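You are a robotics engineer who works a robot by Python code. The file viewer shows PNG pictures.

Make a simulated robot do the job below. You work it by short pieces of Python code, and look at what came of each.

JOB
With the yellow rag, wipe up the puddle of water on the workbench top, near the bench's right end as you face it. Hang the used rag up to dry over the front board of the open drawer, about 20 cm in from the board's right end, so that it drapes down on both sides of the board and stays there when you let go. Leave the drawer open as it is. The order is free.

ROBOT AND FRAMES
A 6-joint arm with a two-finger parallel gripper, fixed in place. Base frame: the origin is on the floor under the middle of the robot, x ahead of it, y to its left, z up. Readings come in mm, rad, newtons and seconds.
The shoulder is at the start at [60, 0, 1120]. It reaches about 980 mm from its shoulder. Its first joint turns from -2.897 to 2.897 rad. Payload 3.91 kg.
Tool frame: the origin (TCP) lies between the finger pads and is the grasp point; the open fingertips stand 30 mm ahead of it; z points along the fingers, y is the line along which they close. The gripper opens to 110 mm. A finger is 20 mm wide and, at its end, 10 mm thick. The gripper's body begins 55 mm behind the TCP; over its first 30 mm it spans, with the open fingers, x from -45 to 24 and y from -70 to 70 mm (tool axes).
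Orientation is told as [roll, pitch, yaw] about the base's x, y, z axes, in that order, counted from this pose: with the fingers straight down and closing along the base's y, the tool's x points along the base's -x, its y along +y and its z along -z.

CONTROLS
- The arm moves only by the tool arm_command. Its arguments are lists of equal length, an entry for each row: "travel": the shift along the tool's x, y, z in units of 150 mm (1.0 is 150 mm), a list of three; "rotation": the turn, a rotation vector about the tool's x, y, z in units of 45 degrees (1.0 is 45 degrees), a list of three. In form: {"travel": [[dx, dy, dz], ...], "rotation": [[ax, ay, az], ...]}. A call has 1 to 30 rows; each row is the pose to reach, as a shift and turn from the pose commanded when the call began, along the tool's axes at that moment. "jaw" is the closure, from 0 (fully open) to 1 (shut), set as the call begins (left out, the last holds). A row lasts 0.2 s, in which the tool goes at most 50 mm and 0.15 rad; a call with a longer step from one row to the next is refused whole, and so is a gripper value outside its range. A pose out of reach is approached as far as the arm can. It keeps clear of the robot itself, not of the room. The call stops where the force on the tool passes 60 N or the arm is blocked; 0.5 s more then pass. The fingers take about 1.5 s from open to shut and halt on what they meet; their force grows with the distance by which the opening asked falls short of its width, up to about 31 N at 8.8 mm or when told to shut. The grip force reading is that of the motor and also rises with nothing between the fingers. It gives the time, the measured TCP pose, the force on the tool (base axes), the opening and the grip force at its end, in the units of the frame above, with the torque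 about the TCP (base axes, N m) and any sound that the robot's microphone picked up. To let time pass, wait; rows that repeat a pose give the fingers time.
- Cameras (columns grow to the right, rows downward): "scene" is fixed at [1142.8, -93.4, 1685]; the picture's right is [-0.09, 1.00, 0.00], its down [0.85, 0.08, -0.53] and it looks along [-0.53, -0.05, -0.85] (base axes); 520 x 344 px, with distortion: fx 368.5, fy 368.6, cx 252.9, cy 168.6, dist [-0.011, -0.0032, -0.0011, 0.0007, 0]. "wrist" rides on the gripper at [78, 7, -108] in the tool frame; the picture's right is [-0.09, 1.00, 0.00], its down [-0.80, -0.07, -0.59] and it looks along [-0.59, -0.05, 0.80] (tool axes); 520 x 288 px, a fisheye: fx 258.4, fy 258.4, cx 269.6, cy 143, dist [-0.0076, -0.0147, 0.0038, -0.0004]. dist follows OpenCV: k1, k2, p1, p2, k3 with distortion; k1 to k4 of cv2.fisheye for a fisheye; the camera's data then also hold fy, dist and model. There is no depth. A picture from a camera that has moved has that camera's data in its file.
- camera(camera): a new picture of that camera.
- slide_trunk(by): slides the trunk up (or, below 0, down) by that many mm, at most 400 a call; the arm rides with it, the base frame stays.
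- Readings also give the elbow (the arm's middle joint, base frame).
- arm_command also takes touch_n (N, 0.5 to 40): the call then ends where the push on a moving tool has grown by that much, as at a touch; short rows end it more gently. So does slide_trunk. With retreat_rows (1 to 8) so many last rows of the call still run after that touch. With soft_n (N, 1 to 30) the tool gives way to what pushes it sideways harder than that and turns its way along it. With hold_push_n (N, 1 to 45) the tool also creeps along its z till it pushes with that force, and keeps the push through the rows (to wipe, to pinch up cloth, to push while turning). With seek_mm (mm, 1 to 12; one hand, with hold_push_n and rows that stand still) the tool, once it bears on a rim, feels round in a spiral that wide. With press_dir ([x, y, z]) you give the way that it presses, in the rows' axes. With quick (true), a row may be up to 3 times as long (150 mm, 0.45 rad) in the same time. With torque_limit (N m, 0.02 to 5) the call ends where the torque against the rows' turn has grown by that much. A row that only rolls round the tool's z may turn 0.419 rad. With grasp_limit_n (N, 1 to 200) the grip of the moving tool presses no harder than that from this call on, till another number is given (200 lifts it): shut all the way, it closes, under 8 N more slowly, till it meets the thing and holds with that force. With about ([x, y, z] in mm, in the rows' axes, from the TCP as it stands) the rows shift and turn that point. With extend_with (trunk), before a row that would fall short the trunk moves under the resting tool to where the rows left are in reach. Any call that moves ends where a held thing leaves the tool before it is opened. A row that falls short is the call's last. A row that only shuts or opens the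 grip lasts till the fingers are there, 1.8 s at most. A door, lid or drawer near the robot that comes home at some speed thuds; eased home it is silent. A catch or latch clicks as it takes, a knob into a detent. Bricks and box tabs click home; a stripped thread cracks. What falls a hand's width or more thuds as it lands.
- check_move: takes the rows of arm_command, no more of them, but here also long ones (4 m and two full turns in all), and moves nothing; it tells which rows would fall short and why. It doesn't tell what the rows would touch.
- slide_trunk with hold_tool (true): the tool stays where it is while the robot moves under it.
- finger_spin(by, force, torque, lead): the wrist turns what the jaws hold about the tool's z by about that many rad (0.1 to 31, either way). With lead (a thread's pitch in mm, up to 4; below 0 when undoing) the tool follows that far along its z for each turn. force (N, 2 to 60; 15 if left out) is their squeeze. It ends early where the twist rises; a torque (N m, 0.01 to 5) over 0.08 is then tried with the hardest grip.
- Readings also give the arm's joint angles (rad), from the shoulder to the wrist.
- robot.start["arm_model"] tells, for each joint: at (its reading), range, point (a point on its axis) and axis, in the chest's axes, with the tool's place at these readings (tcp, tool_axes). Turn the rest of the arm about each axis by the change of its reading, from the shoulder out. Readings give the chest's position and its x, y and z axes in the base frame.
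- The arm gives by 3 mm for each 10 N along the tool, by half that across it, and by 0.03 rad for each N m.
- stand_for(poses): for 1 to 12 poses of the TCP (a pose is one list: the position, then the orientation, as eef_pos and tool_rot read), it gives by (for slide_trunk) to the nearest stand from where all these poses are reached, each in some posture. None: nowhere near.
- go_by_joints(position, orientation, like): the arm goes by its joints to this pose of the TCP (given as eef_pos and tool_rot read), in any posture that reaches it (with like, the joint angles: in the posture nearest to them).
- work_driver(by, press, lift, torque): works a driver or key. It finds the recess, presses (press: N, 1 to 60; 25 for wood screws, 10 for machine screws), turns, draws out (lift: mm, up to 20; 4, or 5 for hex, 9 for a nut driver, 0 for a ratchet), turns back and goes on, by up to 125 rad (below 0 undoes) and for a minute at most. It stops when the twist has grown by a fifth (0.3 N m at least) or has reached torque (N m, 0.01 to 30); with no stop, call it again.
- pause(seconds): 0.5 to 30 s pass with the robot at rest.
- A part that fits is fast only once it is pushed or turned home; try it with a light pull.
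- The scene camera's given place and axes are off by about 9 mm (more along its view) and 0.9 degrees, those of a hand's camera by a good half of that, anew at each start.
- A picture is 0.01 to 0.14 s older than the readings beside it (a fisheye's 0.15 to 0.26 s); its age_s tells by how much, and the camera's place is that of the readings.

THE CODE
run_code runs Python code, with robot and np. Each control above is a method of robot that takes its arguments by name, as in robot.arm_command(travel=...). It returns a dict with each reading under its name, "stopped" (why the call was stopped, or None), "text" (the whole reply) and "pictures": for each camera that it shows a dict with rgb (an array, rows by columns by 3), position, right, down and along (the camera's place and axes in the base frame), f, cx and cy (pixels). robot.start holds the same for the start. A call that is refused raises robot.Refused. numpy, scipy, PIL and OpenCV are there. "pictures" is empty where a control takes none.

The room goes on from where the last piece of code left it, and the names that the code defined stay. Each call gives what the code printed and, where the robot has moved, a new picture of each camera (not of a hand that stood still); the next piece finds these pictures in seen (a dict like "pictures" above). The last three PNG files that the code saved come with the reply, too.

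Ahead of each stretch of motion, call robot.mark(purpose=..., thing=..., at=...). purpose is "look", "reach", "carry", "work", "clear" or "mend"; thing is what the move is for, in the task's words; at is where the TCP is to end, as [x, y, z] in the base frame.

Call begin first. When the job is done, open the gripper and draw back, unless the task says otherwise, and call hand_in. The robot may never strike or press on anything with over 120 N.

Request:
begin()

```text
The code runs in /workdir/runs/start0.
clock: 0.0
eef_pos: [402.2, -310.5, 1103.6]
tool_rot: [0.0, 0.0, 0.0]
force: [-0.4, -0.8, 0.2]
moment: [-0.02, -0.02, 0.02]
gripper_width: 110.1
grasp_force: 0.0
joint angles: [0.738, 0.262, 0.0, 1.939, 0.0, 0.941, -0.738]
elbow: [163.1, -94.0, 1494.8]
trunk travel left (down, up): [-545.0, 65.0]
chest position: [-1.0, 0.5, 1118.6]
chest axes: [[1.0, 0.0003, -0.0001], [-0.0003, 1.0, 0.0], [0.0001, 0.0, 1.0]]
at 0 s; pictures: scene, wrist
```

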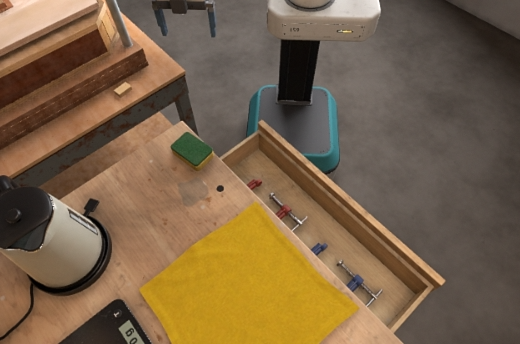

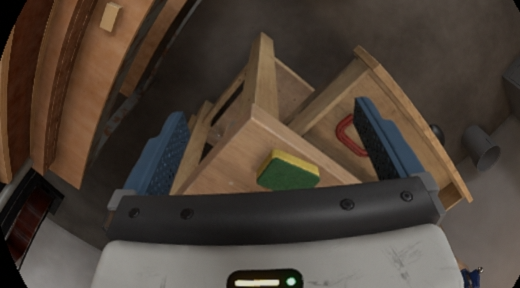

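```python
from PIL import Image
import cv2
S=robot.start
print(S.keys())
for k,p in S['pictures'].items():
    print(k,{a:b for a,b in p.items() if a!='rgb'})
print(S['arm_model'])
def up(rgb,name,s=3,box=None):
    im=Image.fromarray(rgb)
    if box: im=im.crop(box)
    im.resize((im.width*s,im.height*s),Image.LANCZOS).save(name)
up(S['pictures']['scene']['rgb'],'s.png')
up(S['pictures']['wrist']['rgb'],'w.png')
up(S['pictures']['scene']['rgb'],'s2.png',7,(140,100,320,250))
```

```text
dict_keys(['stopped', 'text', 'clock', 'eef_pos', 'tool_rot', 'force', 'moment', 'gripper_width', 'grasp_force', 'joint angles', 'elbow', 'trunk travel left (down, up)', 'chest position', 'chest axes', 'pictures', 'arm_model'])
scene {'position': array([1142.8,  -93.4, 1685. ]), 'right': array([-0.0888,  0.996 ,  0.    ]), 'down': array([ 0.8452,  0.0754, -0.5291]), 'along': array([-0.527 , -0.047 , -0.8486]), 'f': 368.5, 'cx': 252.9, 'cy': 168.6, 'fy': 368.6, 'dist': array([-0.011 , -0.0032, -0.0011,  0.0007,  0.    ]), 'model': 'radial', 'age_s': 0.092}
wrist {'position': array([ 324.5, -303.2, 1212.1]), 'right': array([ 8.770e-02,  9.962e-01, -5.000e-04]), 'down': array([ 0.8013, -0.0703,  0.5941]), 'along': array([ 0.5918, -0.0525, -0.8044]), 'f': 258.4, 'cx': 269.6, 'cy': 143.0, 'fy': 258.4, 'dist': array([-0.0076, -0.0147,  0.0038, -0.0004]), 'model': 'fisheye', 'age_s': 0.168}
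{'at': [0.73845, 0.26197, 0.0, 1.93836, 0.0, 0.94126, -0.7388], 'range': [[-2.86234, 2.86234], [-1.46608, 2.05949], [0.0, 0.0], [0.03491, 2.56563], [-2.86234, 2.86234], [-2.00713, 2.00713], [-3.00197, 3.00197]], 'point': [[59.9, 0.0, -159.8], [59.9, 0.0, 0.2], [82.9, -20.9, 116.1], [163.5, -94.3, 376.7], [250.7, -173.7, 337.6], [401.1, -310.6, 189.4], [401.1, -310.6, 119.4]], 'axis': [[0.0001, 0.0, -1.0], [0.6732, 0.7395, 0.0], [0.0, 0.0, 0.0], [0.6732, 0.7395, 0.0], [0.5977, -0.5441, -0.5888], [0.6731, 0.7395, 0.0], [0.0, -0.0001, -1.0]], 'slides': [False, False, False, False, False, False, False], 'tcp': [401.1, -310.6, -15.6], 'tool_axes': [[-1.0, -0.0003, 0.0], [-0.0003, 1.0, -0.0001], [0.0, -0.0001, -1.0]]}
at 0 s; pictures: s.png, w.png, s2.png
```

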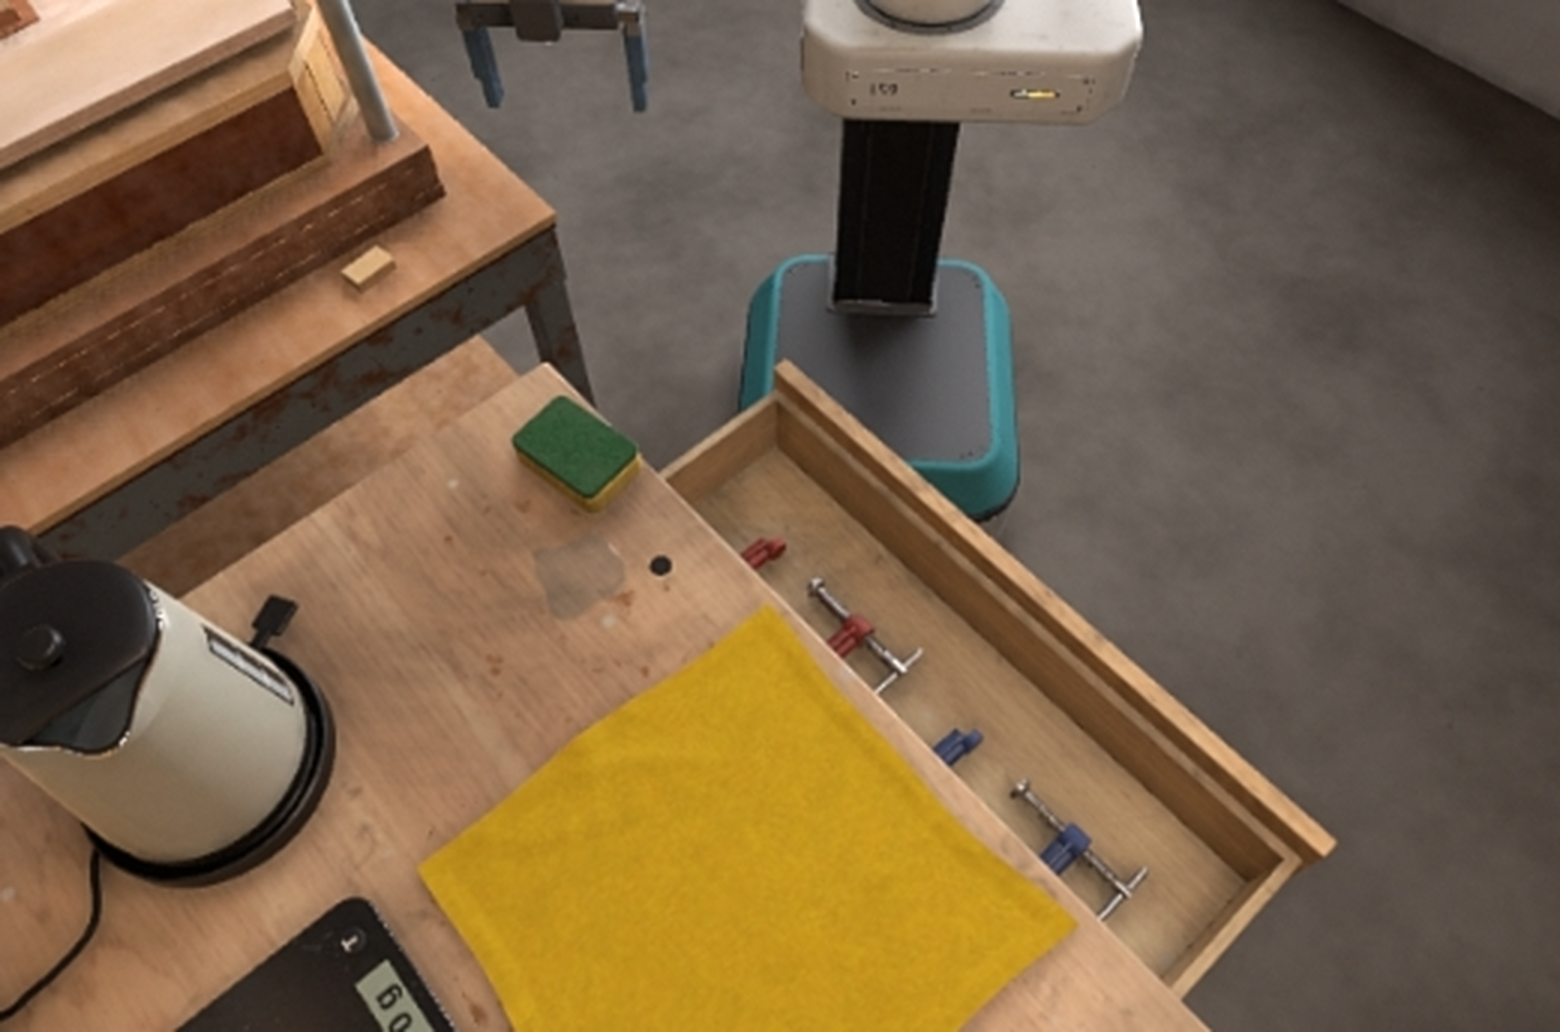

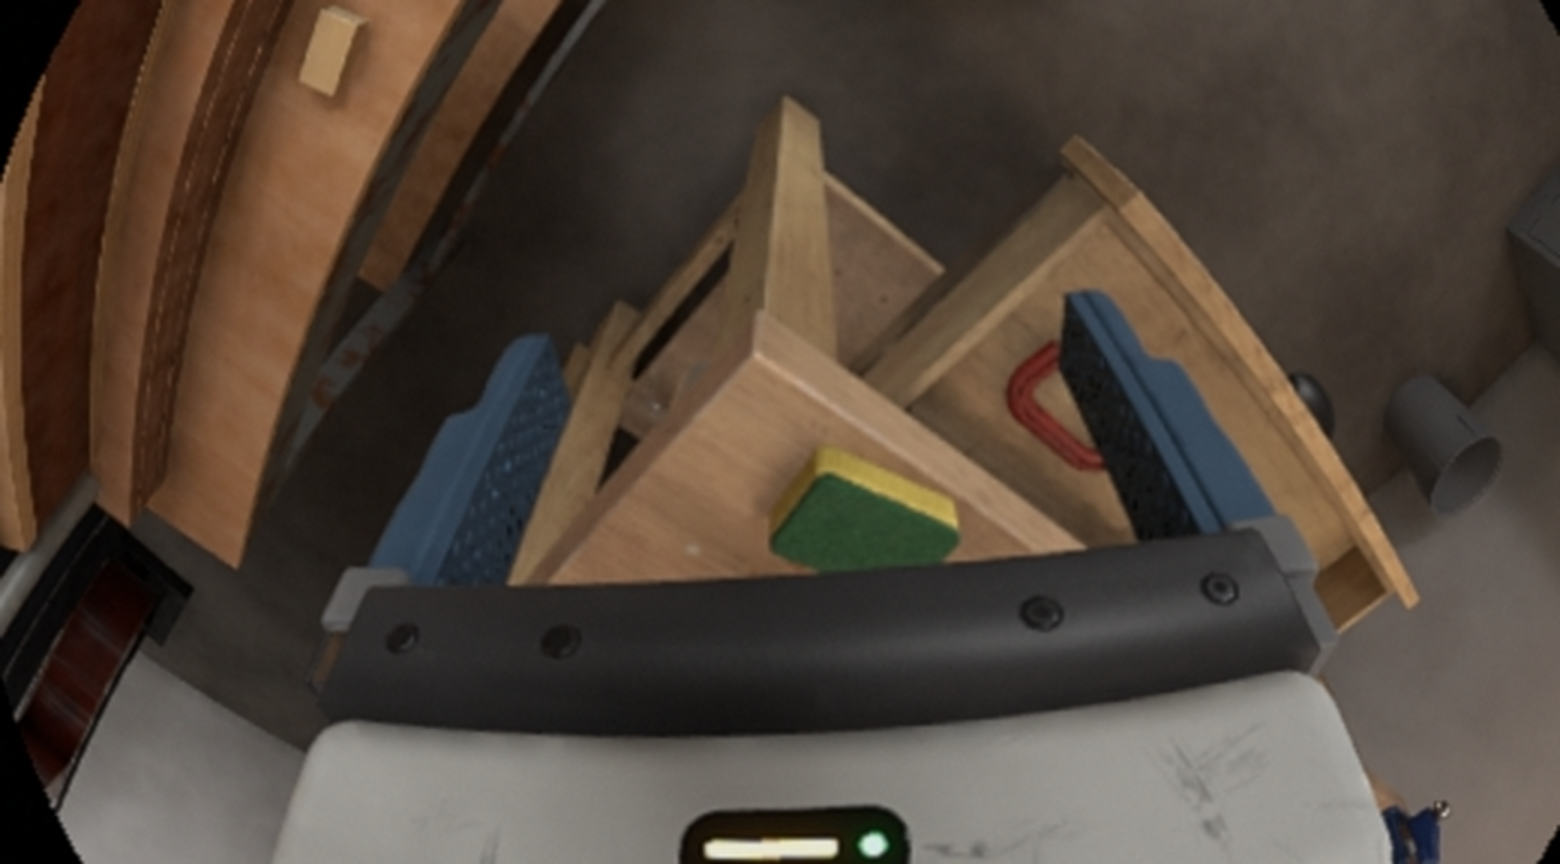

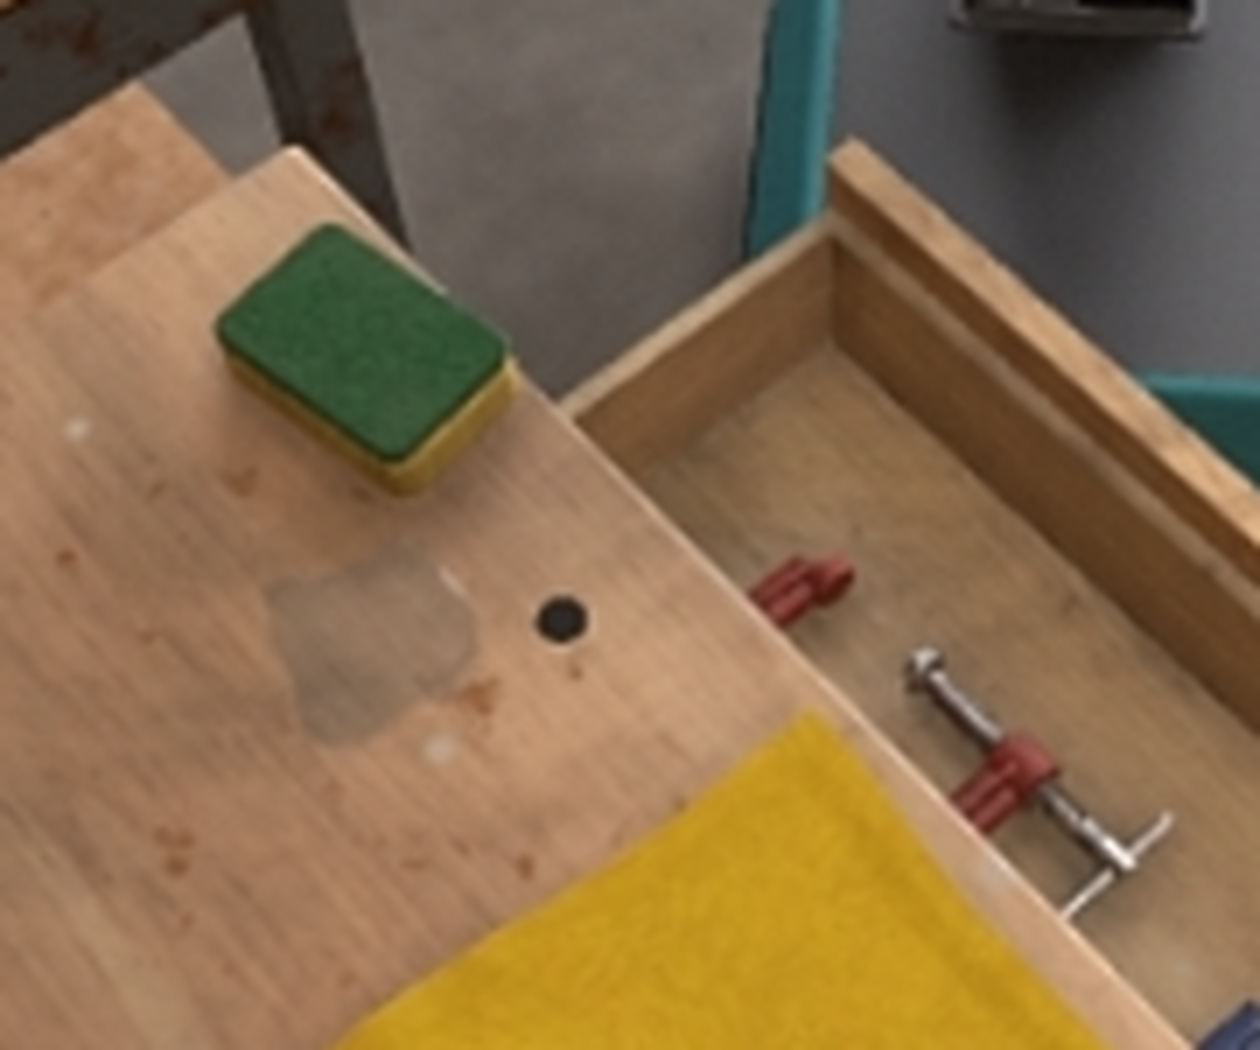

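```python
def ray(p,u,v):
    K=np.array([[p['f'],0,p['cx']],[0,p['fy'],p['cy']],[0,0,1.]])
    pt=np.array([[[u,v]]],float)
    if p['model']=='fisheye': n=cv2.fisheye.undistortPoints(pt,K,np.array(p['dist']))[0,0]
    else: n=cv2.undistortPoints(pt,K,np.array(p['dist']))[0,0]
    d=n[0]*p['right']+n[1]*p['down']+p['along']
    return np.array(p['position']),d/np.linalg.norm(d)
def proj(p,X):
    K=np.array([[p['f'],0,p['cx']],[0,p['fy'],p['cy']],[0,0,1.]])
    X=np.atleast_2d(np.array(X,float))-p['position']
    c=np.stack([X@p['right'],X@p['down'],X@p['along']],1)[:,None,:]
    if p['model']=='fisheye': r=cv2.fisheye.projectPoints(c,np.zeros(3),np.zeros(3),K,np.array(p['dist']))[0]
    else: r=cv2.projectPoints(c,np.zeros(3),np.zeros(3),K,np.array(p['dist']))[0]
    return r[:,0,:]
def onz(p,u,v,z):
    o,d=ray(p,u,v); return o+d*(z-o[2])/d[2]
def tri(obs):
    A=np.zeros((3,3));b=np.zeros(3);R=[]
    for p,u,v in obs:
        o,d=ray(p,u,v);M=np.eye(3)-np.outer(d,d);A+=M;b+=M@o;R.append((o,M))
    X=np.linalg.solve(A,b)
    return X.round(1),[round(float(np.linalg.norm(M@(X-o))),1) for o,M in R]
def q(u,v,s=3,o=(0,0)): return ((u+.5)/s-.5+o[0],(v+.5)/s-.5+o[1])
s0=S['pictures']['scene'];w0=S['pictures']['wrist']
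np.set_printoptions(suppress=True,precision=1)
print('bench corner',tri([(s0,*q(293,146,7,(140,100))),(w0,*q(757,352))]))
print('board R outer',tri([(s0,*q(853,138,7,(140,100))),(w0,*q(1077,135))]))
print('board R inner',tri([(s0,*q(830,160,7,(140,100))),(w0,*q(1061,152))]))
print('board L outer',tri([(s0,*q(1336,843)),(w0,*q(1418,600))]))
print('board L inner',tri([(s0,*q(1322,857)),(w0,*q(1408,608))]))
print('sponge corner',tri([(s0,*q(328,222,7,(140,100))),(w0,*q(826,473))]))
print('sponge corner2',tri([(s0,*q(512,350,7,(140,100))),(w0,*q(960,533))]))
print('sponge corner3',tri([(s0,*q(213,325,7,(140,100))),(w0,*q(768,545))]))
print('block',tri([(s0,*q(367,265)),(w0,*q(326,52))]))
print('fingertips',proj(s0,[[402.2,-310.5-60,1073.6],[402.2,-310.5+60,1073.6]])*3+1)
```

```text
bench corner (array([ 511.8, -346.6,  891.9]), [1.3, 1.3])
board R outer (array([ 429.9, -148.8,  810. ]), [18.8, 18.8])
board R inner (array([ 440.7, -157.7,  808. ]), [18.4, 18.4])
board L outer (array([886.6, 310. , 827.8]), [18.6, 18.6])
board L inner (array([897.2, 299. , 827.1]), [17.4, 17.4])
sponge corner (array([ 567.7, -318. ,  918.6]), [1.3, 1.3])
sponge corner2 (array([ 617.8, -245.5,  915.5]), [2.6, 2.6])
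sponge corner3 (array([ 616.7, -352.4,  916.6]), [0.8, 0.8])
block (array([ 328.4, -590.4,  804.8]), [4.6, 4.6])
fingertips [[508.2 119.4]
 [650.5 127.7]]
at 0 s; pictures: none, as the robot has not moved
```

```python
up(w0['rgb'],'w2.png',7,(320,30,500,220))
print('board R outer',tri([(s0,*q(853,138,7,(140,100))),(w0,*q(1141,192))]))
print('board R inner',tri([(s0,*q(830,160,7,(140,100))),(w0,*q(1122,212))]))
up(s0['rgb'],'s3.png',7,(330,220,480,344))
```

```text
board R outer (array([ 453.9, -135.7,  846.1]), [6.3, 6.3])
board R inner (array([ 465.6, -144.9,  845. ]), [6.8, 6.8])
at 0 s; pictures: w2.png, s3.png
```

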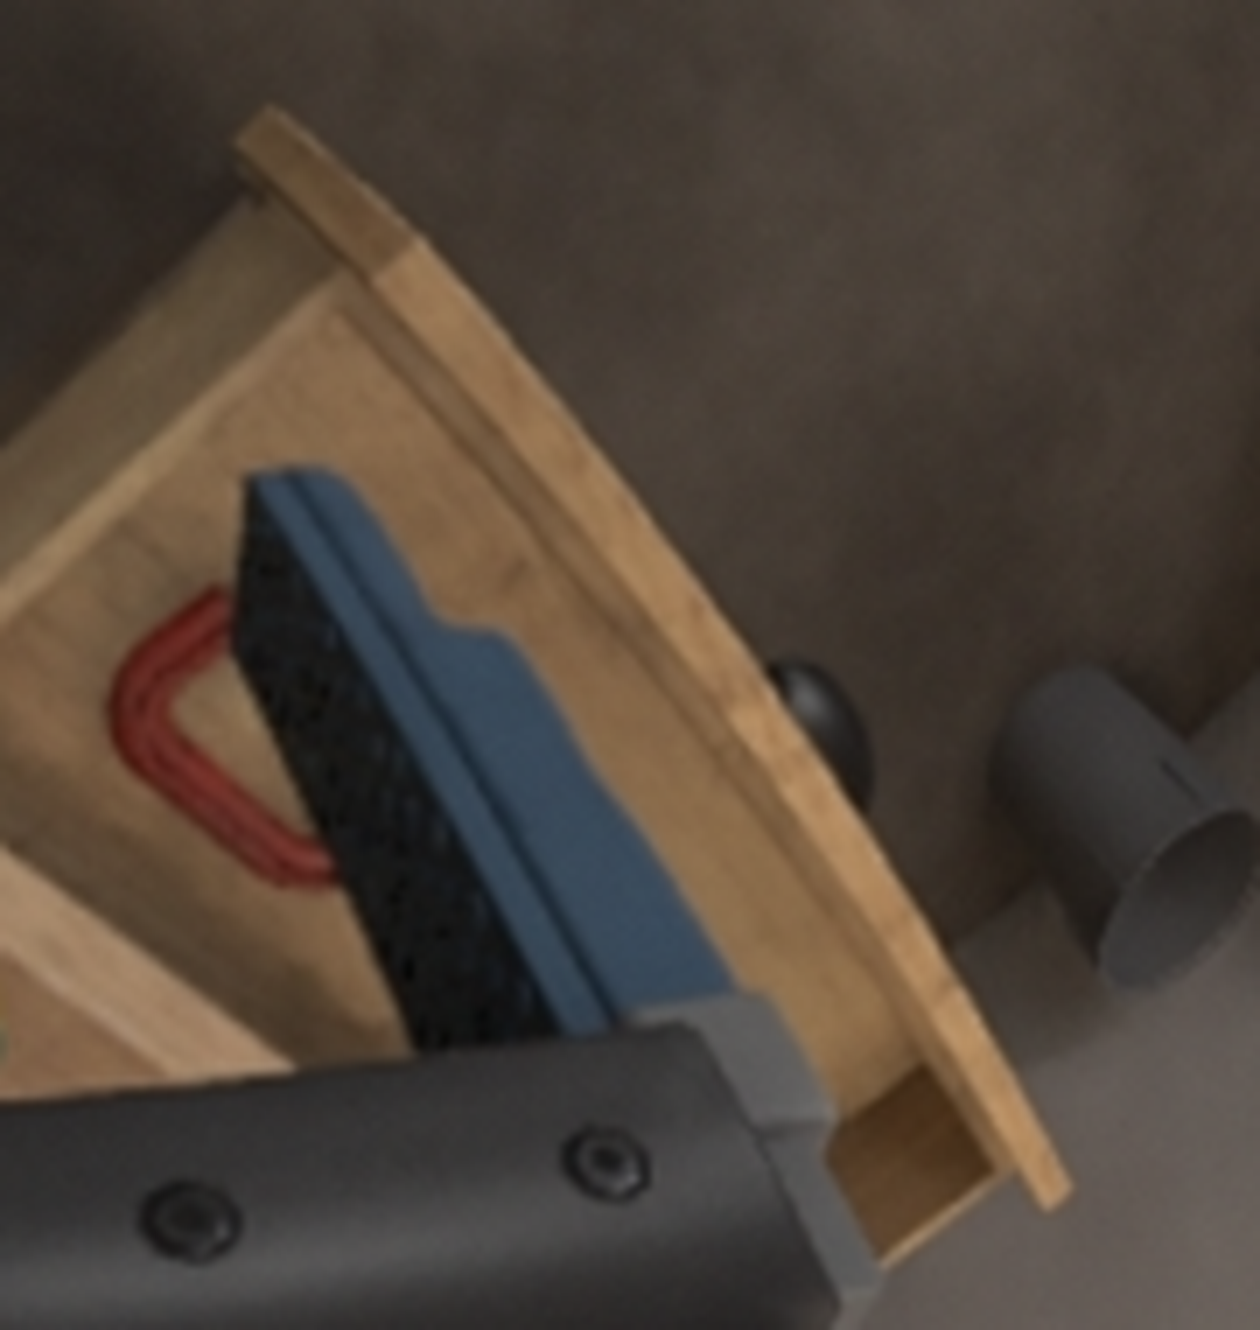

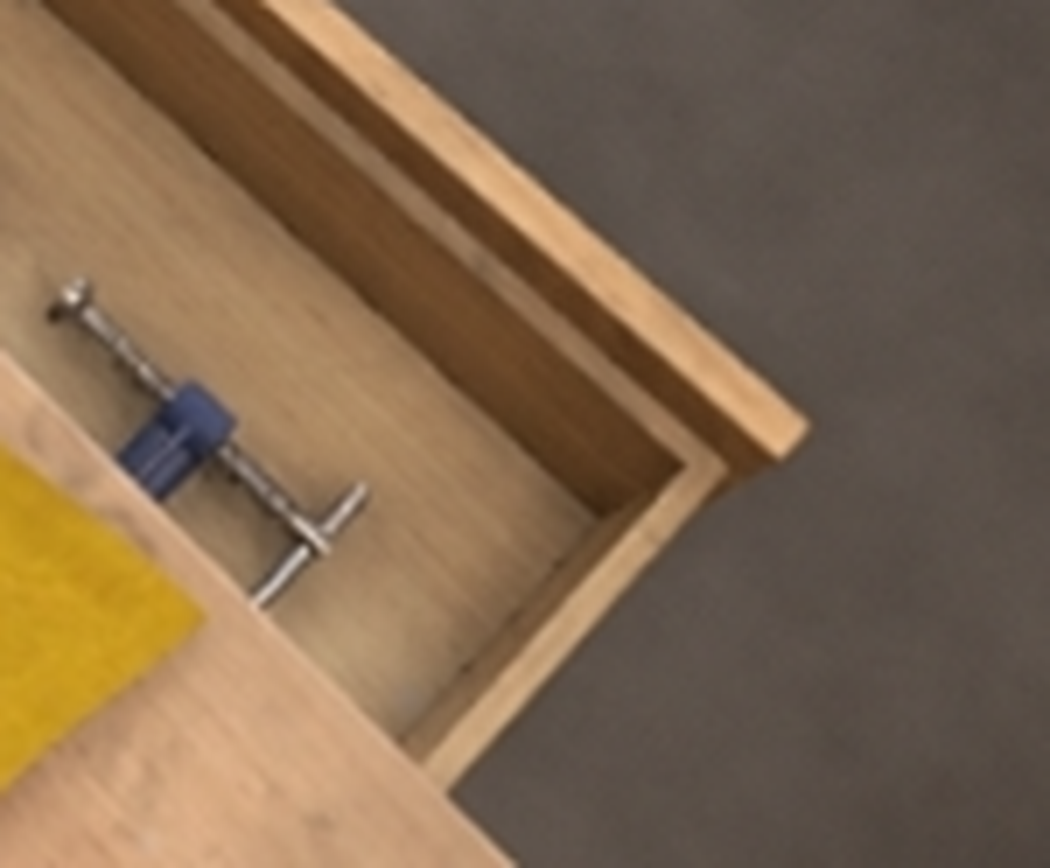

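```python
from PIL import ImageDraw
def topdown(p,z,name,xr=(300,1200),yr=(-600,400),res=1.3,marks=[]):
    # image: up = +x, left = +y
    H=int((xr[1]-xr[0])*res);W=int((yr[1]-yr[0])*res)
    ys=yr[1]-np.arange(W)/res; xs=xr[1]-np.arange(H)/res
    Y,X=np.meshgrid(ys,xs)
    uv=proj(p,np.stack([X.ravel(),Y.ravel(),np.full(X.size,z)],1)).reshape(H,W,2).astype(np.float32)
    im=Image.fromarray(cv2.remap(p['rgb'],uv[...,0],uv[...,1],cv2.INTER_CUBIC))
    d=ImageDraw.Draw(im)
    for x in range(int(np.ceil(xr[0]/100))*100,xr[1]+1,100):
        d.line([(0,(xr[1]-x)*res),(W,(xr[1]-x)*res)],fill=(0,255,255),width=1);d.text((2,(xr[1]-x)*res),f'x{x}',fill='white')
    for y in range(int(np.ceil(yr[0]/100))*100,yr[1]+1,100):
        d.line([((yr[1]-y)*res,0),((yr[1]-y)*res,H)],fill=(0,255,255),width=1);d.text(((yr[1]-y)*res+2,12),f'y{y}',fill='white')
    for m in marks:
        u,v=(yr[1]-m[1])*res,(xr[1]-m[0])*res; d.ellipse([u-4,v-4,u+4,v+4],outline='red',width=2)
    im.save(name)
topdown(s0,890,'td.png')
for n,uv in dict(ragA=(768,604),ragB=(420,867),ragC=(1077,924),pud=(578,577),hole=(660,565),edge=(1210,1030),corner=(546,363),side=(180,597)).items():
    print(n,onz(s0,*q(*uv),890))
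for n,uv in dict(Ro=(785,359),Ri=(776,368),Lo=(1337,843),Li=(1325,858)).items():
    print(n,onz(s0,*q(*uv),845))
```

```text
ragA [ 740.2 -122.6  890. ]
ragB [ 969.2 -349.9  890. ]
ragC [966.6 109.8 890. ]
pud [ 729.5 -279.1  890. ]
hole [ 712.4 -213.9  890. ]
edge [1026.5  193.   890. ]
corner [ 511.  -347.8  890. ]
side [ 776.8 -597.4  890. ]
Ro [ 449.6 -130.4  845. ]
Ri [ 461.6 -138.3  845. ]
Lo [880.8 320.8 845. ]
Li [893.  309.8 845. ]
at 0 s; pictures: td.png
```

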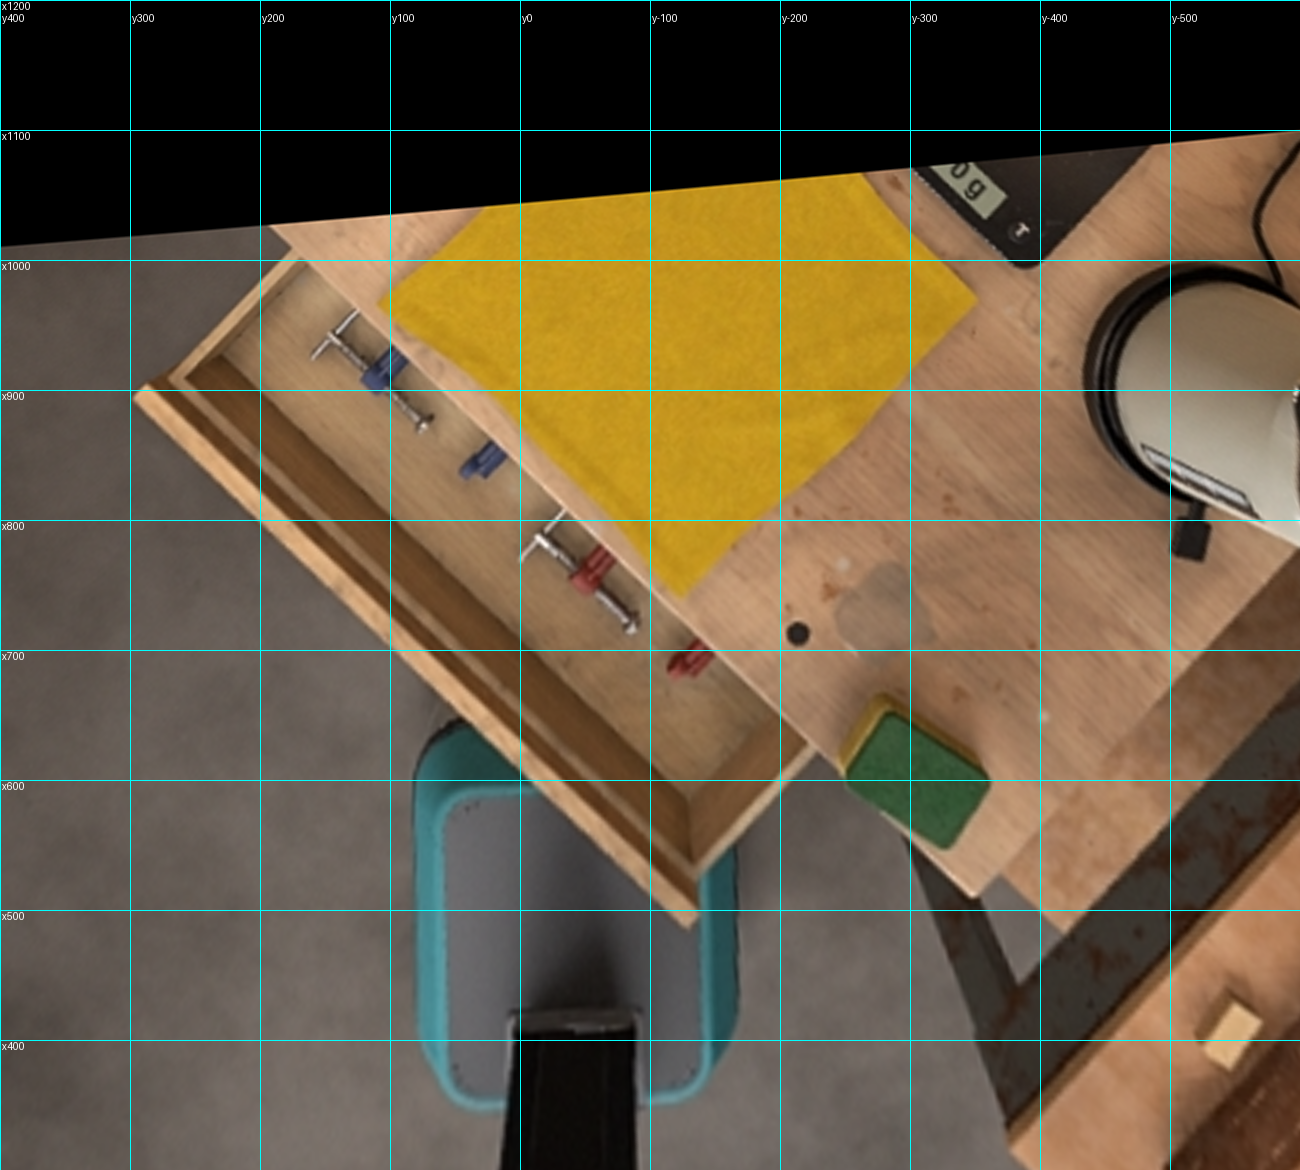

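```python
from scipy.spatial.transform import Rotation as Rot
from scipy.interpolate import CubicSpline, PchipInterpolator
R0=np.diag([-1.,1,-1])
def Rof(rpy): return Rot.from_euler('xyz',rpy).as_matrix()@R0
last=S
def cur(): return np.array(last['eef_pos'],float),np.array(last['tool_rot'],float)
def rows(poses,frm=None):
    P,e=frm if frm is not None else cur();R=Rof(e)
    tr=[(R.T@(np.array(p[:3])-P)/150).tolist() for p in poses]
    ro=[(Rot.from_matrix(R.T@Rof(p[3:])).as_rotvec()/(np.pi/4)).tolist() for p in poses]
    return dict(travel=tr,rotation=ro)
def path(wps,step=42,astep=0.13,frm=None,ramp=2):
    P,e=frm if frm is not None else cur()
    W=np.array([np.r_[P,e]]+[list(w) for w in wps],float)
    cost=lambda D:np.maximum(np.linalg.norm(D[:,:3],axis=1)/step,np.linalg.norm(D[:,3:],axis=1)/astep)
    t=np.r_[0,np.cumsum(cost(np.diff(W,axis=0)))]
    f=PchipInterpolator(t,W,axis=0)
    tt=np.linspace(0,t[-1],800);D=f(tt);s=np.r_[0,np.cumsum(cost(np.diff(D,axis=0)))]
    n=1
    while True:
        v=np.array([min(1,(i+1)/(ramp+1),(n-i)/(ramp+1)) for i in range(n)])
        if v.sum()>=s[-1]:break
        n+=1
    return f(np.interp(np.cumsum(v)/v.sum()*s[-1],s,tt))
def run(poses,frm=None,**k):
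    global last
    last=robot.arm_command(**rows(poses,frm),**k);print(last['text']);return last
d2r=np.pi/180
for tgt in ([810,-122,920,0,0,90*d2r],[770,-330,920,0,0,90*d2r],[760,-310,920,0,0,90*d2r],[680,-80,1280,0,0,46*d2r],[510,90,820,0,0,46*d2r]):
    print(tgt, robot.check_move(**rows([tgt]))['text'])
def wcam(pose):
    R=Rof(pose[3:]);p=dict(w0);Rs=Rof(S['tool_rot'])
    p['position']=np.array(pose[:3])+R@Rs.T@(w0['position']-np.array(S['eef_pos']))
    for k in('right','down','along'):p[k]=R@Rs.T@w0[k]
    return p
for pose in ([585,-235,1070,0,0,35*d2r],[620,-215,1060,0,0,42*d2r],[550,-250,1080,0,0,30*d2r]):
    print(proj(wcam(pose),[[729,-279,890],[712,-214,890],[740,-122,890],[667,-280,915],[969,-350,890],[966,110,890],[881,320,845]]).tolist())
```

```text
[810, -122, 920, 0, 0, 1.5707963267948966] every row is in reach
[770, -330, 920, 0, 0, 1.5707963267948966] would fall short: row 1 (row 1: the arm is stretched; short by 10.0 mm and 0.035 rad; no clear posture reaches the last pose from here; it does with the tool turned by [0.0, -0.524, 0.0] rad about the base axes; with extend_with the robot looks for a place from which the rows are in reach)
[760, -310, 920, 0, 0, 1.5707963267948966] every row is in reach
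[680, -80, 1280, 0, 0, 0.8028514559173916] every row is in reach
[510, 90, 820, 0, 0, 0.8028514559173916] every row is in reach
[[188.6102320492929, 123.93090297157259], [236.17045896709587, 134.4165629460412], [282.82175635231255, 172.39042301413747], [200.0239223773354, 95.56282573749883], [121.88198172580093, 200.0474358591156], [313.8630839922227, 263.8448702672391], [387.67108441992565, 247.34571034349133]]
[[174.72421483753374, 91.41479526167174], [225.26151690315515, 108.17035837736206], [270.9021809134675, 156.9069090124551], [192.0015151490948, 57.15897413785309], [94.10842767283893, 174.02172567967662], [291.78278828811017, 262.8127609544159], [368.9362264195894, 252.25605380044755]]
[[201.03181836079045, 147.0875207275247], [245.34426124348286, 153.61483209023], [291.17049359621785, 183.95672887756558], [209.1392336128616, 123.66067497981601], [143.6000224530083, 216.83173564225723], [328.143381018691, 264.04070257610226], [399.007798721427, 243.88519460946208]]
at 0 s; pictures: scene, wrist
```

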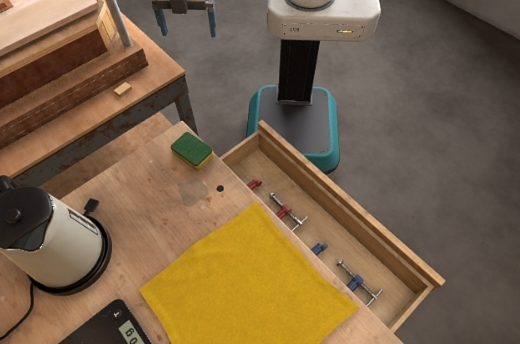

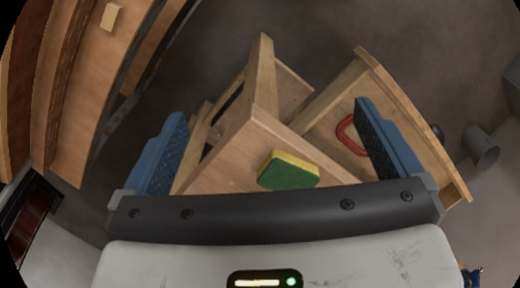

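```python
def avg(cam,n=6):
    ps=[robot.camera(camera=cam)['pictures'][cam] for i in range(n)]
    p=dict(ps[-1]);p['rgb']=np.mean([x['rgb'].astype(float) for x in ps],0).round().astype(np.uint8);return p
s0=avg('scene');w0=avg('wrist')
def show(p,name,box,s,pts=[]):
    im=Image.fromarray(p['rgb']).crop(box);im=im.resize((im.width*s,im.height*s),Image.BICUBIC);d=ImageDraw.Draw(im)
    if len(pts):
        for u,v in proj(p,pts):
            u=(u-box[0]+.5)*s-.5;v=(v-box[1]+.5)*s-.5;d.ellipse([u-3,v-3,u+3,v+3],outline='red',width=2)
    im.save(name)
P,e=cur();R=Rof(e)
tips=[P+R@np.array([x,y,30]) for x in(-10,10) for y in(-65,-55,55,65)]
show(s0,'a.png',(140,0,230,50),14,tips)
show(w0,'b.png',(130,70,420,200),5,tips)
show(s0,'c.png',(230,0,400,190),6,[[x,0,z] for x,z in((100,250),(200,250),(250,250),(150,950),(150,900))])
```

```text
at 0 s; pictures: a.png, b.png, c.png
```

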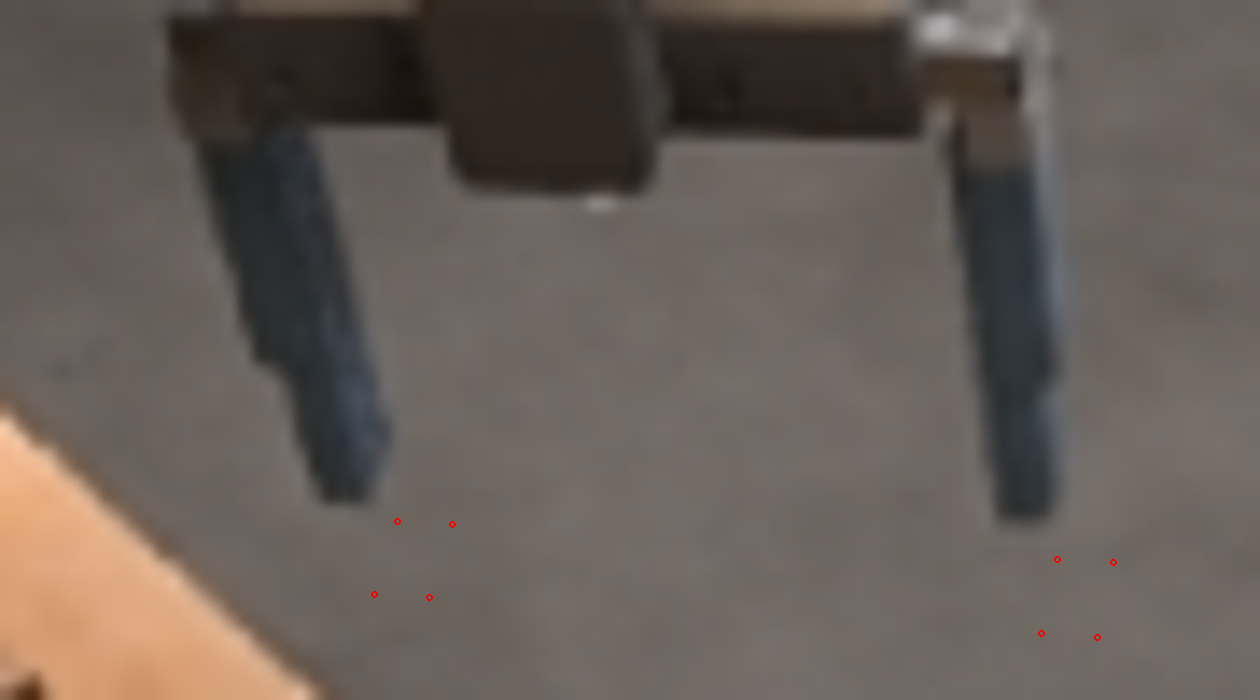

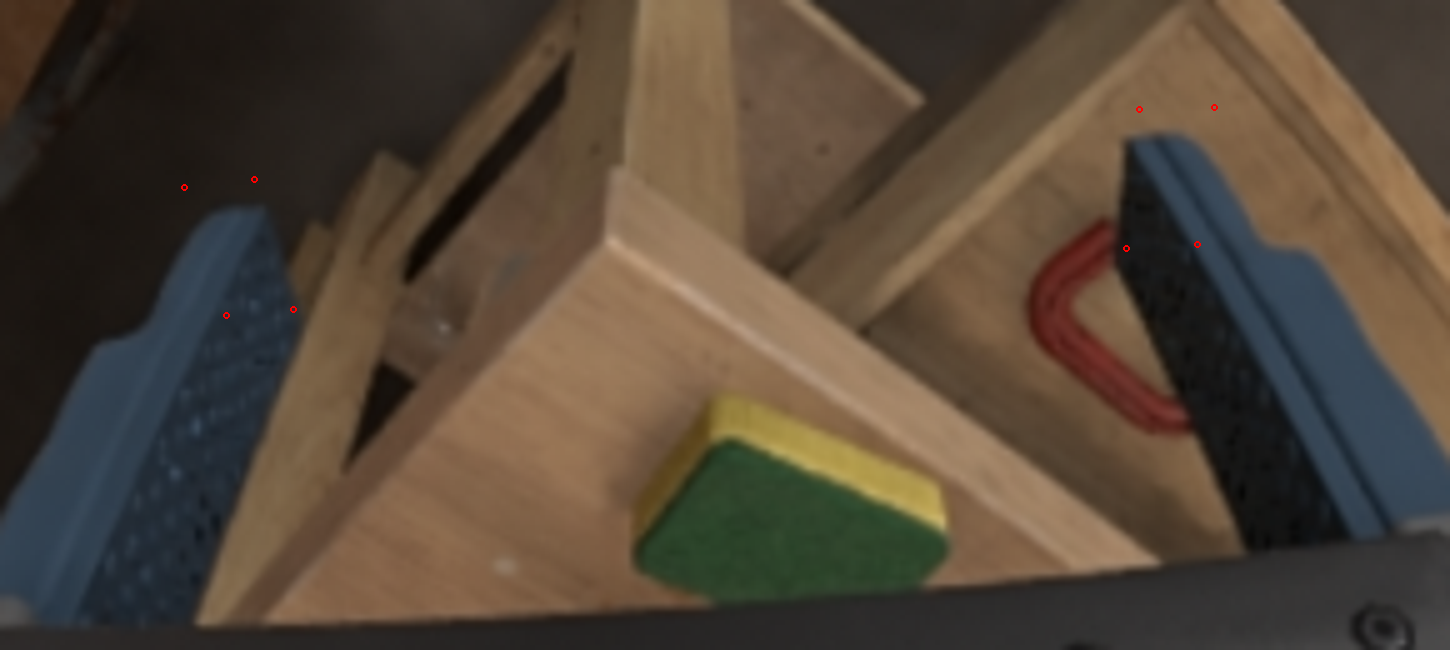

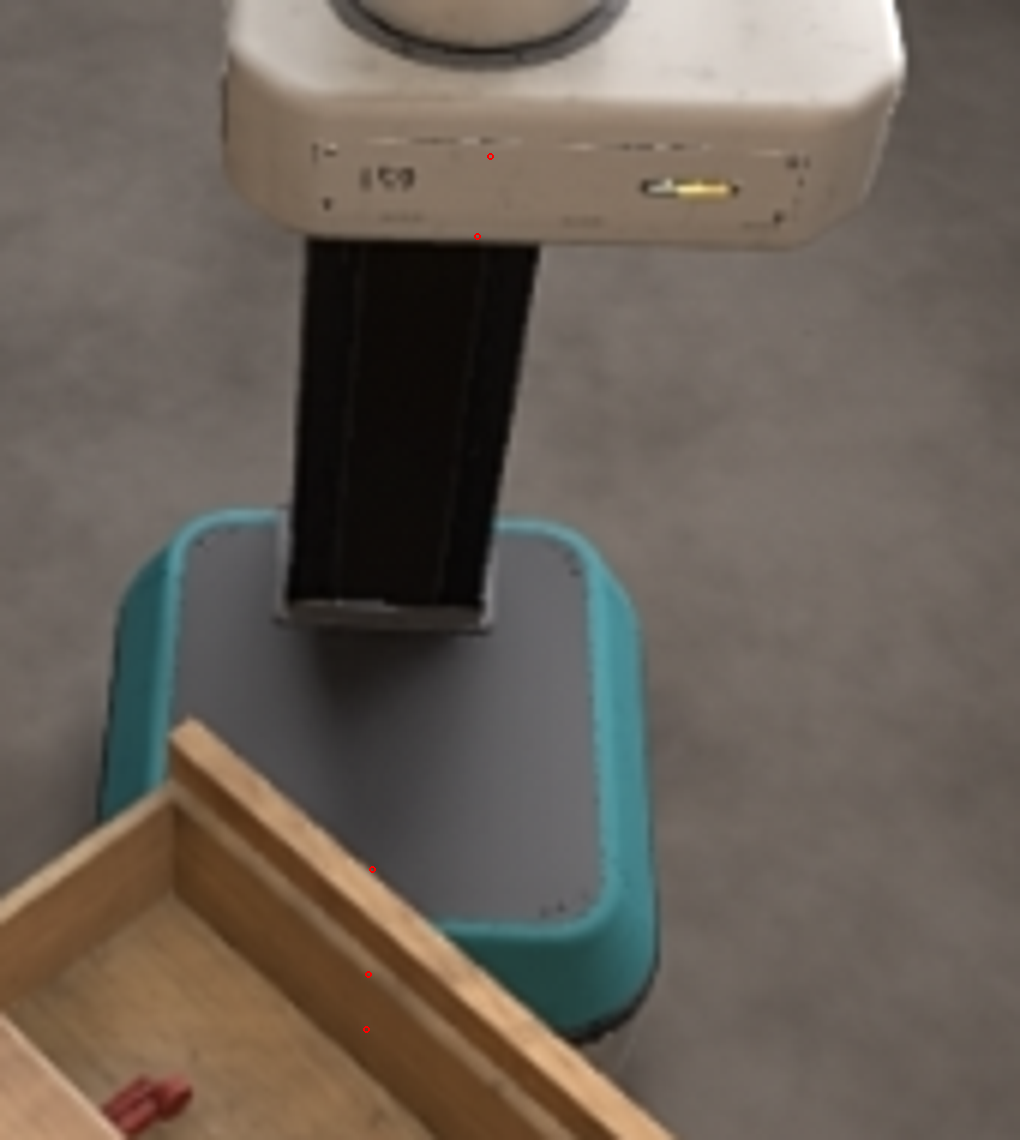

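```python
from scipy.optimize import least_squares
def corr(p,d):
    A=np.stack([p['right'],p['down'],p['along']],1);U,_,Vt=np.linalg.svd(A);A=U@Vt
    r=dict(p);r['position']=p['position']+A@d[:3];B=A@Rot.from_rotvec(d[3:]*d2r).as_matrix()
    r['right'],r['down'],r['along']=B.T;return r
views={'s':s0,'w0':w0}
P0,e0=cur();Rr=Rof(e0);T=lambda x,y,z=30:P0+Rr@np.array([x,y,z])
known=[('s',q(345,502,14,(140,0)),T(-9,-59.5),0.8),('s',q(1026,522,14,(140,0)),T(-9,59.5),0.8),
 ('w0',q(264,206,5,(130,70)),T(9,-55),2),('w0',q(301,322,5,(130,70)),T(-9,-55),2),('w0',q(1127,140,5,(130,70)),T(9,55),2),('w0',q(1116,262,5,(130,70)),T(-9,55),2)]
o7=(140,100);ow=(320,30);o3=(330,220)
feat={'corner':[('s',q(293,146,7,o7)),('w0',q(610,240,5,(130,70)))],
'Ro':[('s',q(853,138,7,o7)),('w0',q(422,237,7,ow))],
'Ri':[('s',q(829,159,7,o7)),('w0',q(371,279,7,ow))],
'Lo':[('s',q(812,425,7,o3)),('w0',q(1075,1189,7,ow))],
'Li':[('s',q(779,460,7,o3)),('w0',q(1050,1212,7,ow))],
'sp1':[('s',q(328,222,7,o7)),('w0',q(728,436,5,(130,70)))],
'spot':[('s',q(77,428,7,o7)),('w0',q(505,566,5,(130,70)))],
'inL':[('s',q(686,463,7,o3)),('w0',q(996,1168,7,ow))],
'inR':[('s',q(835,236,7,o7)),('w0',q(335,315,7,ow))],
'flL':[('s',q(598,517,7,o3)),('w0',q(922,1066,7,ow))],
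'block':[('s',q(367,264)),('w0',q(326,52))],
}
level=[('Ro','Ri'),('Ro','Lo'),('Ro','Li'),('corner','spot'),('inL','inR')]
zfix={}
def ba():
    global ds,dw,PT
    names=list(feat);X0=[tri([(views[v],*uv) for v,uv in feat[n]])[0] for n in names]
    def res(x):
        V={k:corr(p,x[:6] if p['model']!='fisheye' else x[6:12]) for k,p in views.items()}
        X=dict(zip(names,x[12:].reshape(-1,3)))
        r=[x[:6]/np.array([5,5,8,.55,.55,.55]),x[6:12]/np.array([3,3,4,.33,.33,.33])]
        for v,uv,Y,sg in known:r.append((proj(V[v],Y)[0]-uv)/sg)
        for n in names:
            for v,uv in feat[n]:r.append((proj(V[v],X[n])[0]-uv)/0.6)
        r.append([(X[a][2]-X[b][2])/1. for a,b in level]);r.append([(X[a][2]-z)/1. for a,z in zfix.items()])
        return np.concatenate(r)
    s=least_squares(res,np.r_[np.zeros(12),np.ravel(X0)],loss='soft_l1')
    ds,dw=s.x[:6],s.x[6:12];PT=dict(zip(names,s.x[12:].reshape(-1,3)))
    print('cost',s.cost,'ds',ds.round(2).tolist(),'dw',dw.round(2).tolist());print('res',s.fun.round(1))
    for n in names:print(n,PT[n])
ba()
sc=corr(s0,ds);zb=PT['corner'][2]
for n,uv in dict(ragA=(768,604),ragB=(420,867),ragC=(1077,924),pud=(578,577),hole=(660,565),edge=(1210,1030)).items():
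    print(n,onz(sc,*q(*uv),zb))
```

```text
cost 10.67132137451572 ds [1.63, 1.8, 16.3, -0.83, -0.24, 1.38] dw [-2.1, -2.05, -4.98, -0.02, 0.71, 0.24]
res [ 0.3  0.4  2.  -1.5 -0.4  2.5 -0.7 -0.7 -1.2 -0.1  2.1  0.7  0.2 -0.3
 -0.2 -0.1  0.3  0.1 -0.  -0.1 -0.2 -0.1 -0.2 -0.3  0.1 -0.2 -0.1  0.1
  0.7  0.2 -0.4 -0.1 -0.7 -0.1  0.4  0.   0.1 -0.1 -0.1  0.2  0.3 -0.2
 -0.7 -0.1  1.6 -0.  -0.6  0.2  0.2  0.1 -0.2 -0.  -0.2  0.1  0.5  0.2
 -1.3  0.6  0.6 -0.3 -0.4  0.3  1.  -0.1 -0.2 -0.1  0.1 -0.   0.2  0.1
 -0.  -0.1 -0.1]
corner [ 517.8 -344.9  878.4]
Ro [ 459.5 -127.8  825.4]
Ri [ 470.6 -139.4  825.2]
Lo [894.8 312.2 825.3]
Li [906.7 299.8 825.4]
sp1 [ 574.5 -314.4  906.6]
spot [ 652.6 -401.6  878.5]
inL [902.3 281.4 797.3]
inR [ 490.9 -136.8  797.5]
flL [904.1 278.2 724.3]
block [ 326.  -590.9  789.7]
ragA [ 749.3 -125.9  878.4]
ragB [ 970.2 -357.   878.4]
ragC [977.4  99.9 878.4]
pud [ 734.9 -280.9  878.4]
hole [ 719.8 -215.8  878.4]
edge [1038.2  181.   878.4]
at 0 s; pictures: none, as the robot has not moved
```

```python
robot.mark(purpose='reach',thing='yellow rag',at=[811,-126,910])
pp=path([[595,-228,1060,0,0,30*d2r]],step=46,ramp=1);print(len(pp))
run(pp)
w1=avg('wrist');s1=avg('scene');pose1=np.r_[cur()]
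up(w1['rgb'],'w.png');up(s1['rgb'],'s.png')
```

```text
6
clock: 2.3
eef_pos: [594.4, -227.5, 1060.8]
tool_rot: [-0.003, 0.002, 0.523]
force: [0.4, 0.3, 0.2]
moment: [0.02, -0.01, -0.02]
gripper_width: 110.1
grasp_force: 0.0
joint angles: [0.401, 0.576, 0.0, 1.567, -0.003, 0.997, -0.923]
elbow: [292.3, -98.9, 1437.9]
joints allow a turn about the tool's z of: [3.84, -2.094]
trunk travel left (down, up): [-545.0, 65.0]
chest position: [-0.9, 0.5, 1118.6]
chest axes: [[1.0, 0.0003, -0.0002], [-0.0003, 1.0, 0.0], [0.0002, 0.0, 1.0]]
at 2 s; pictures: scene, wrist, w.png, s.png
```

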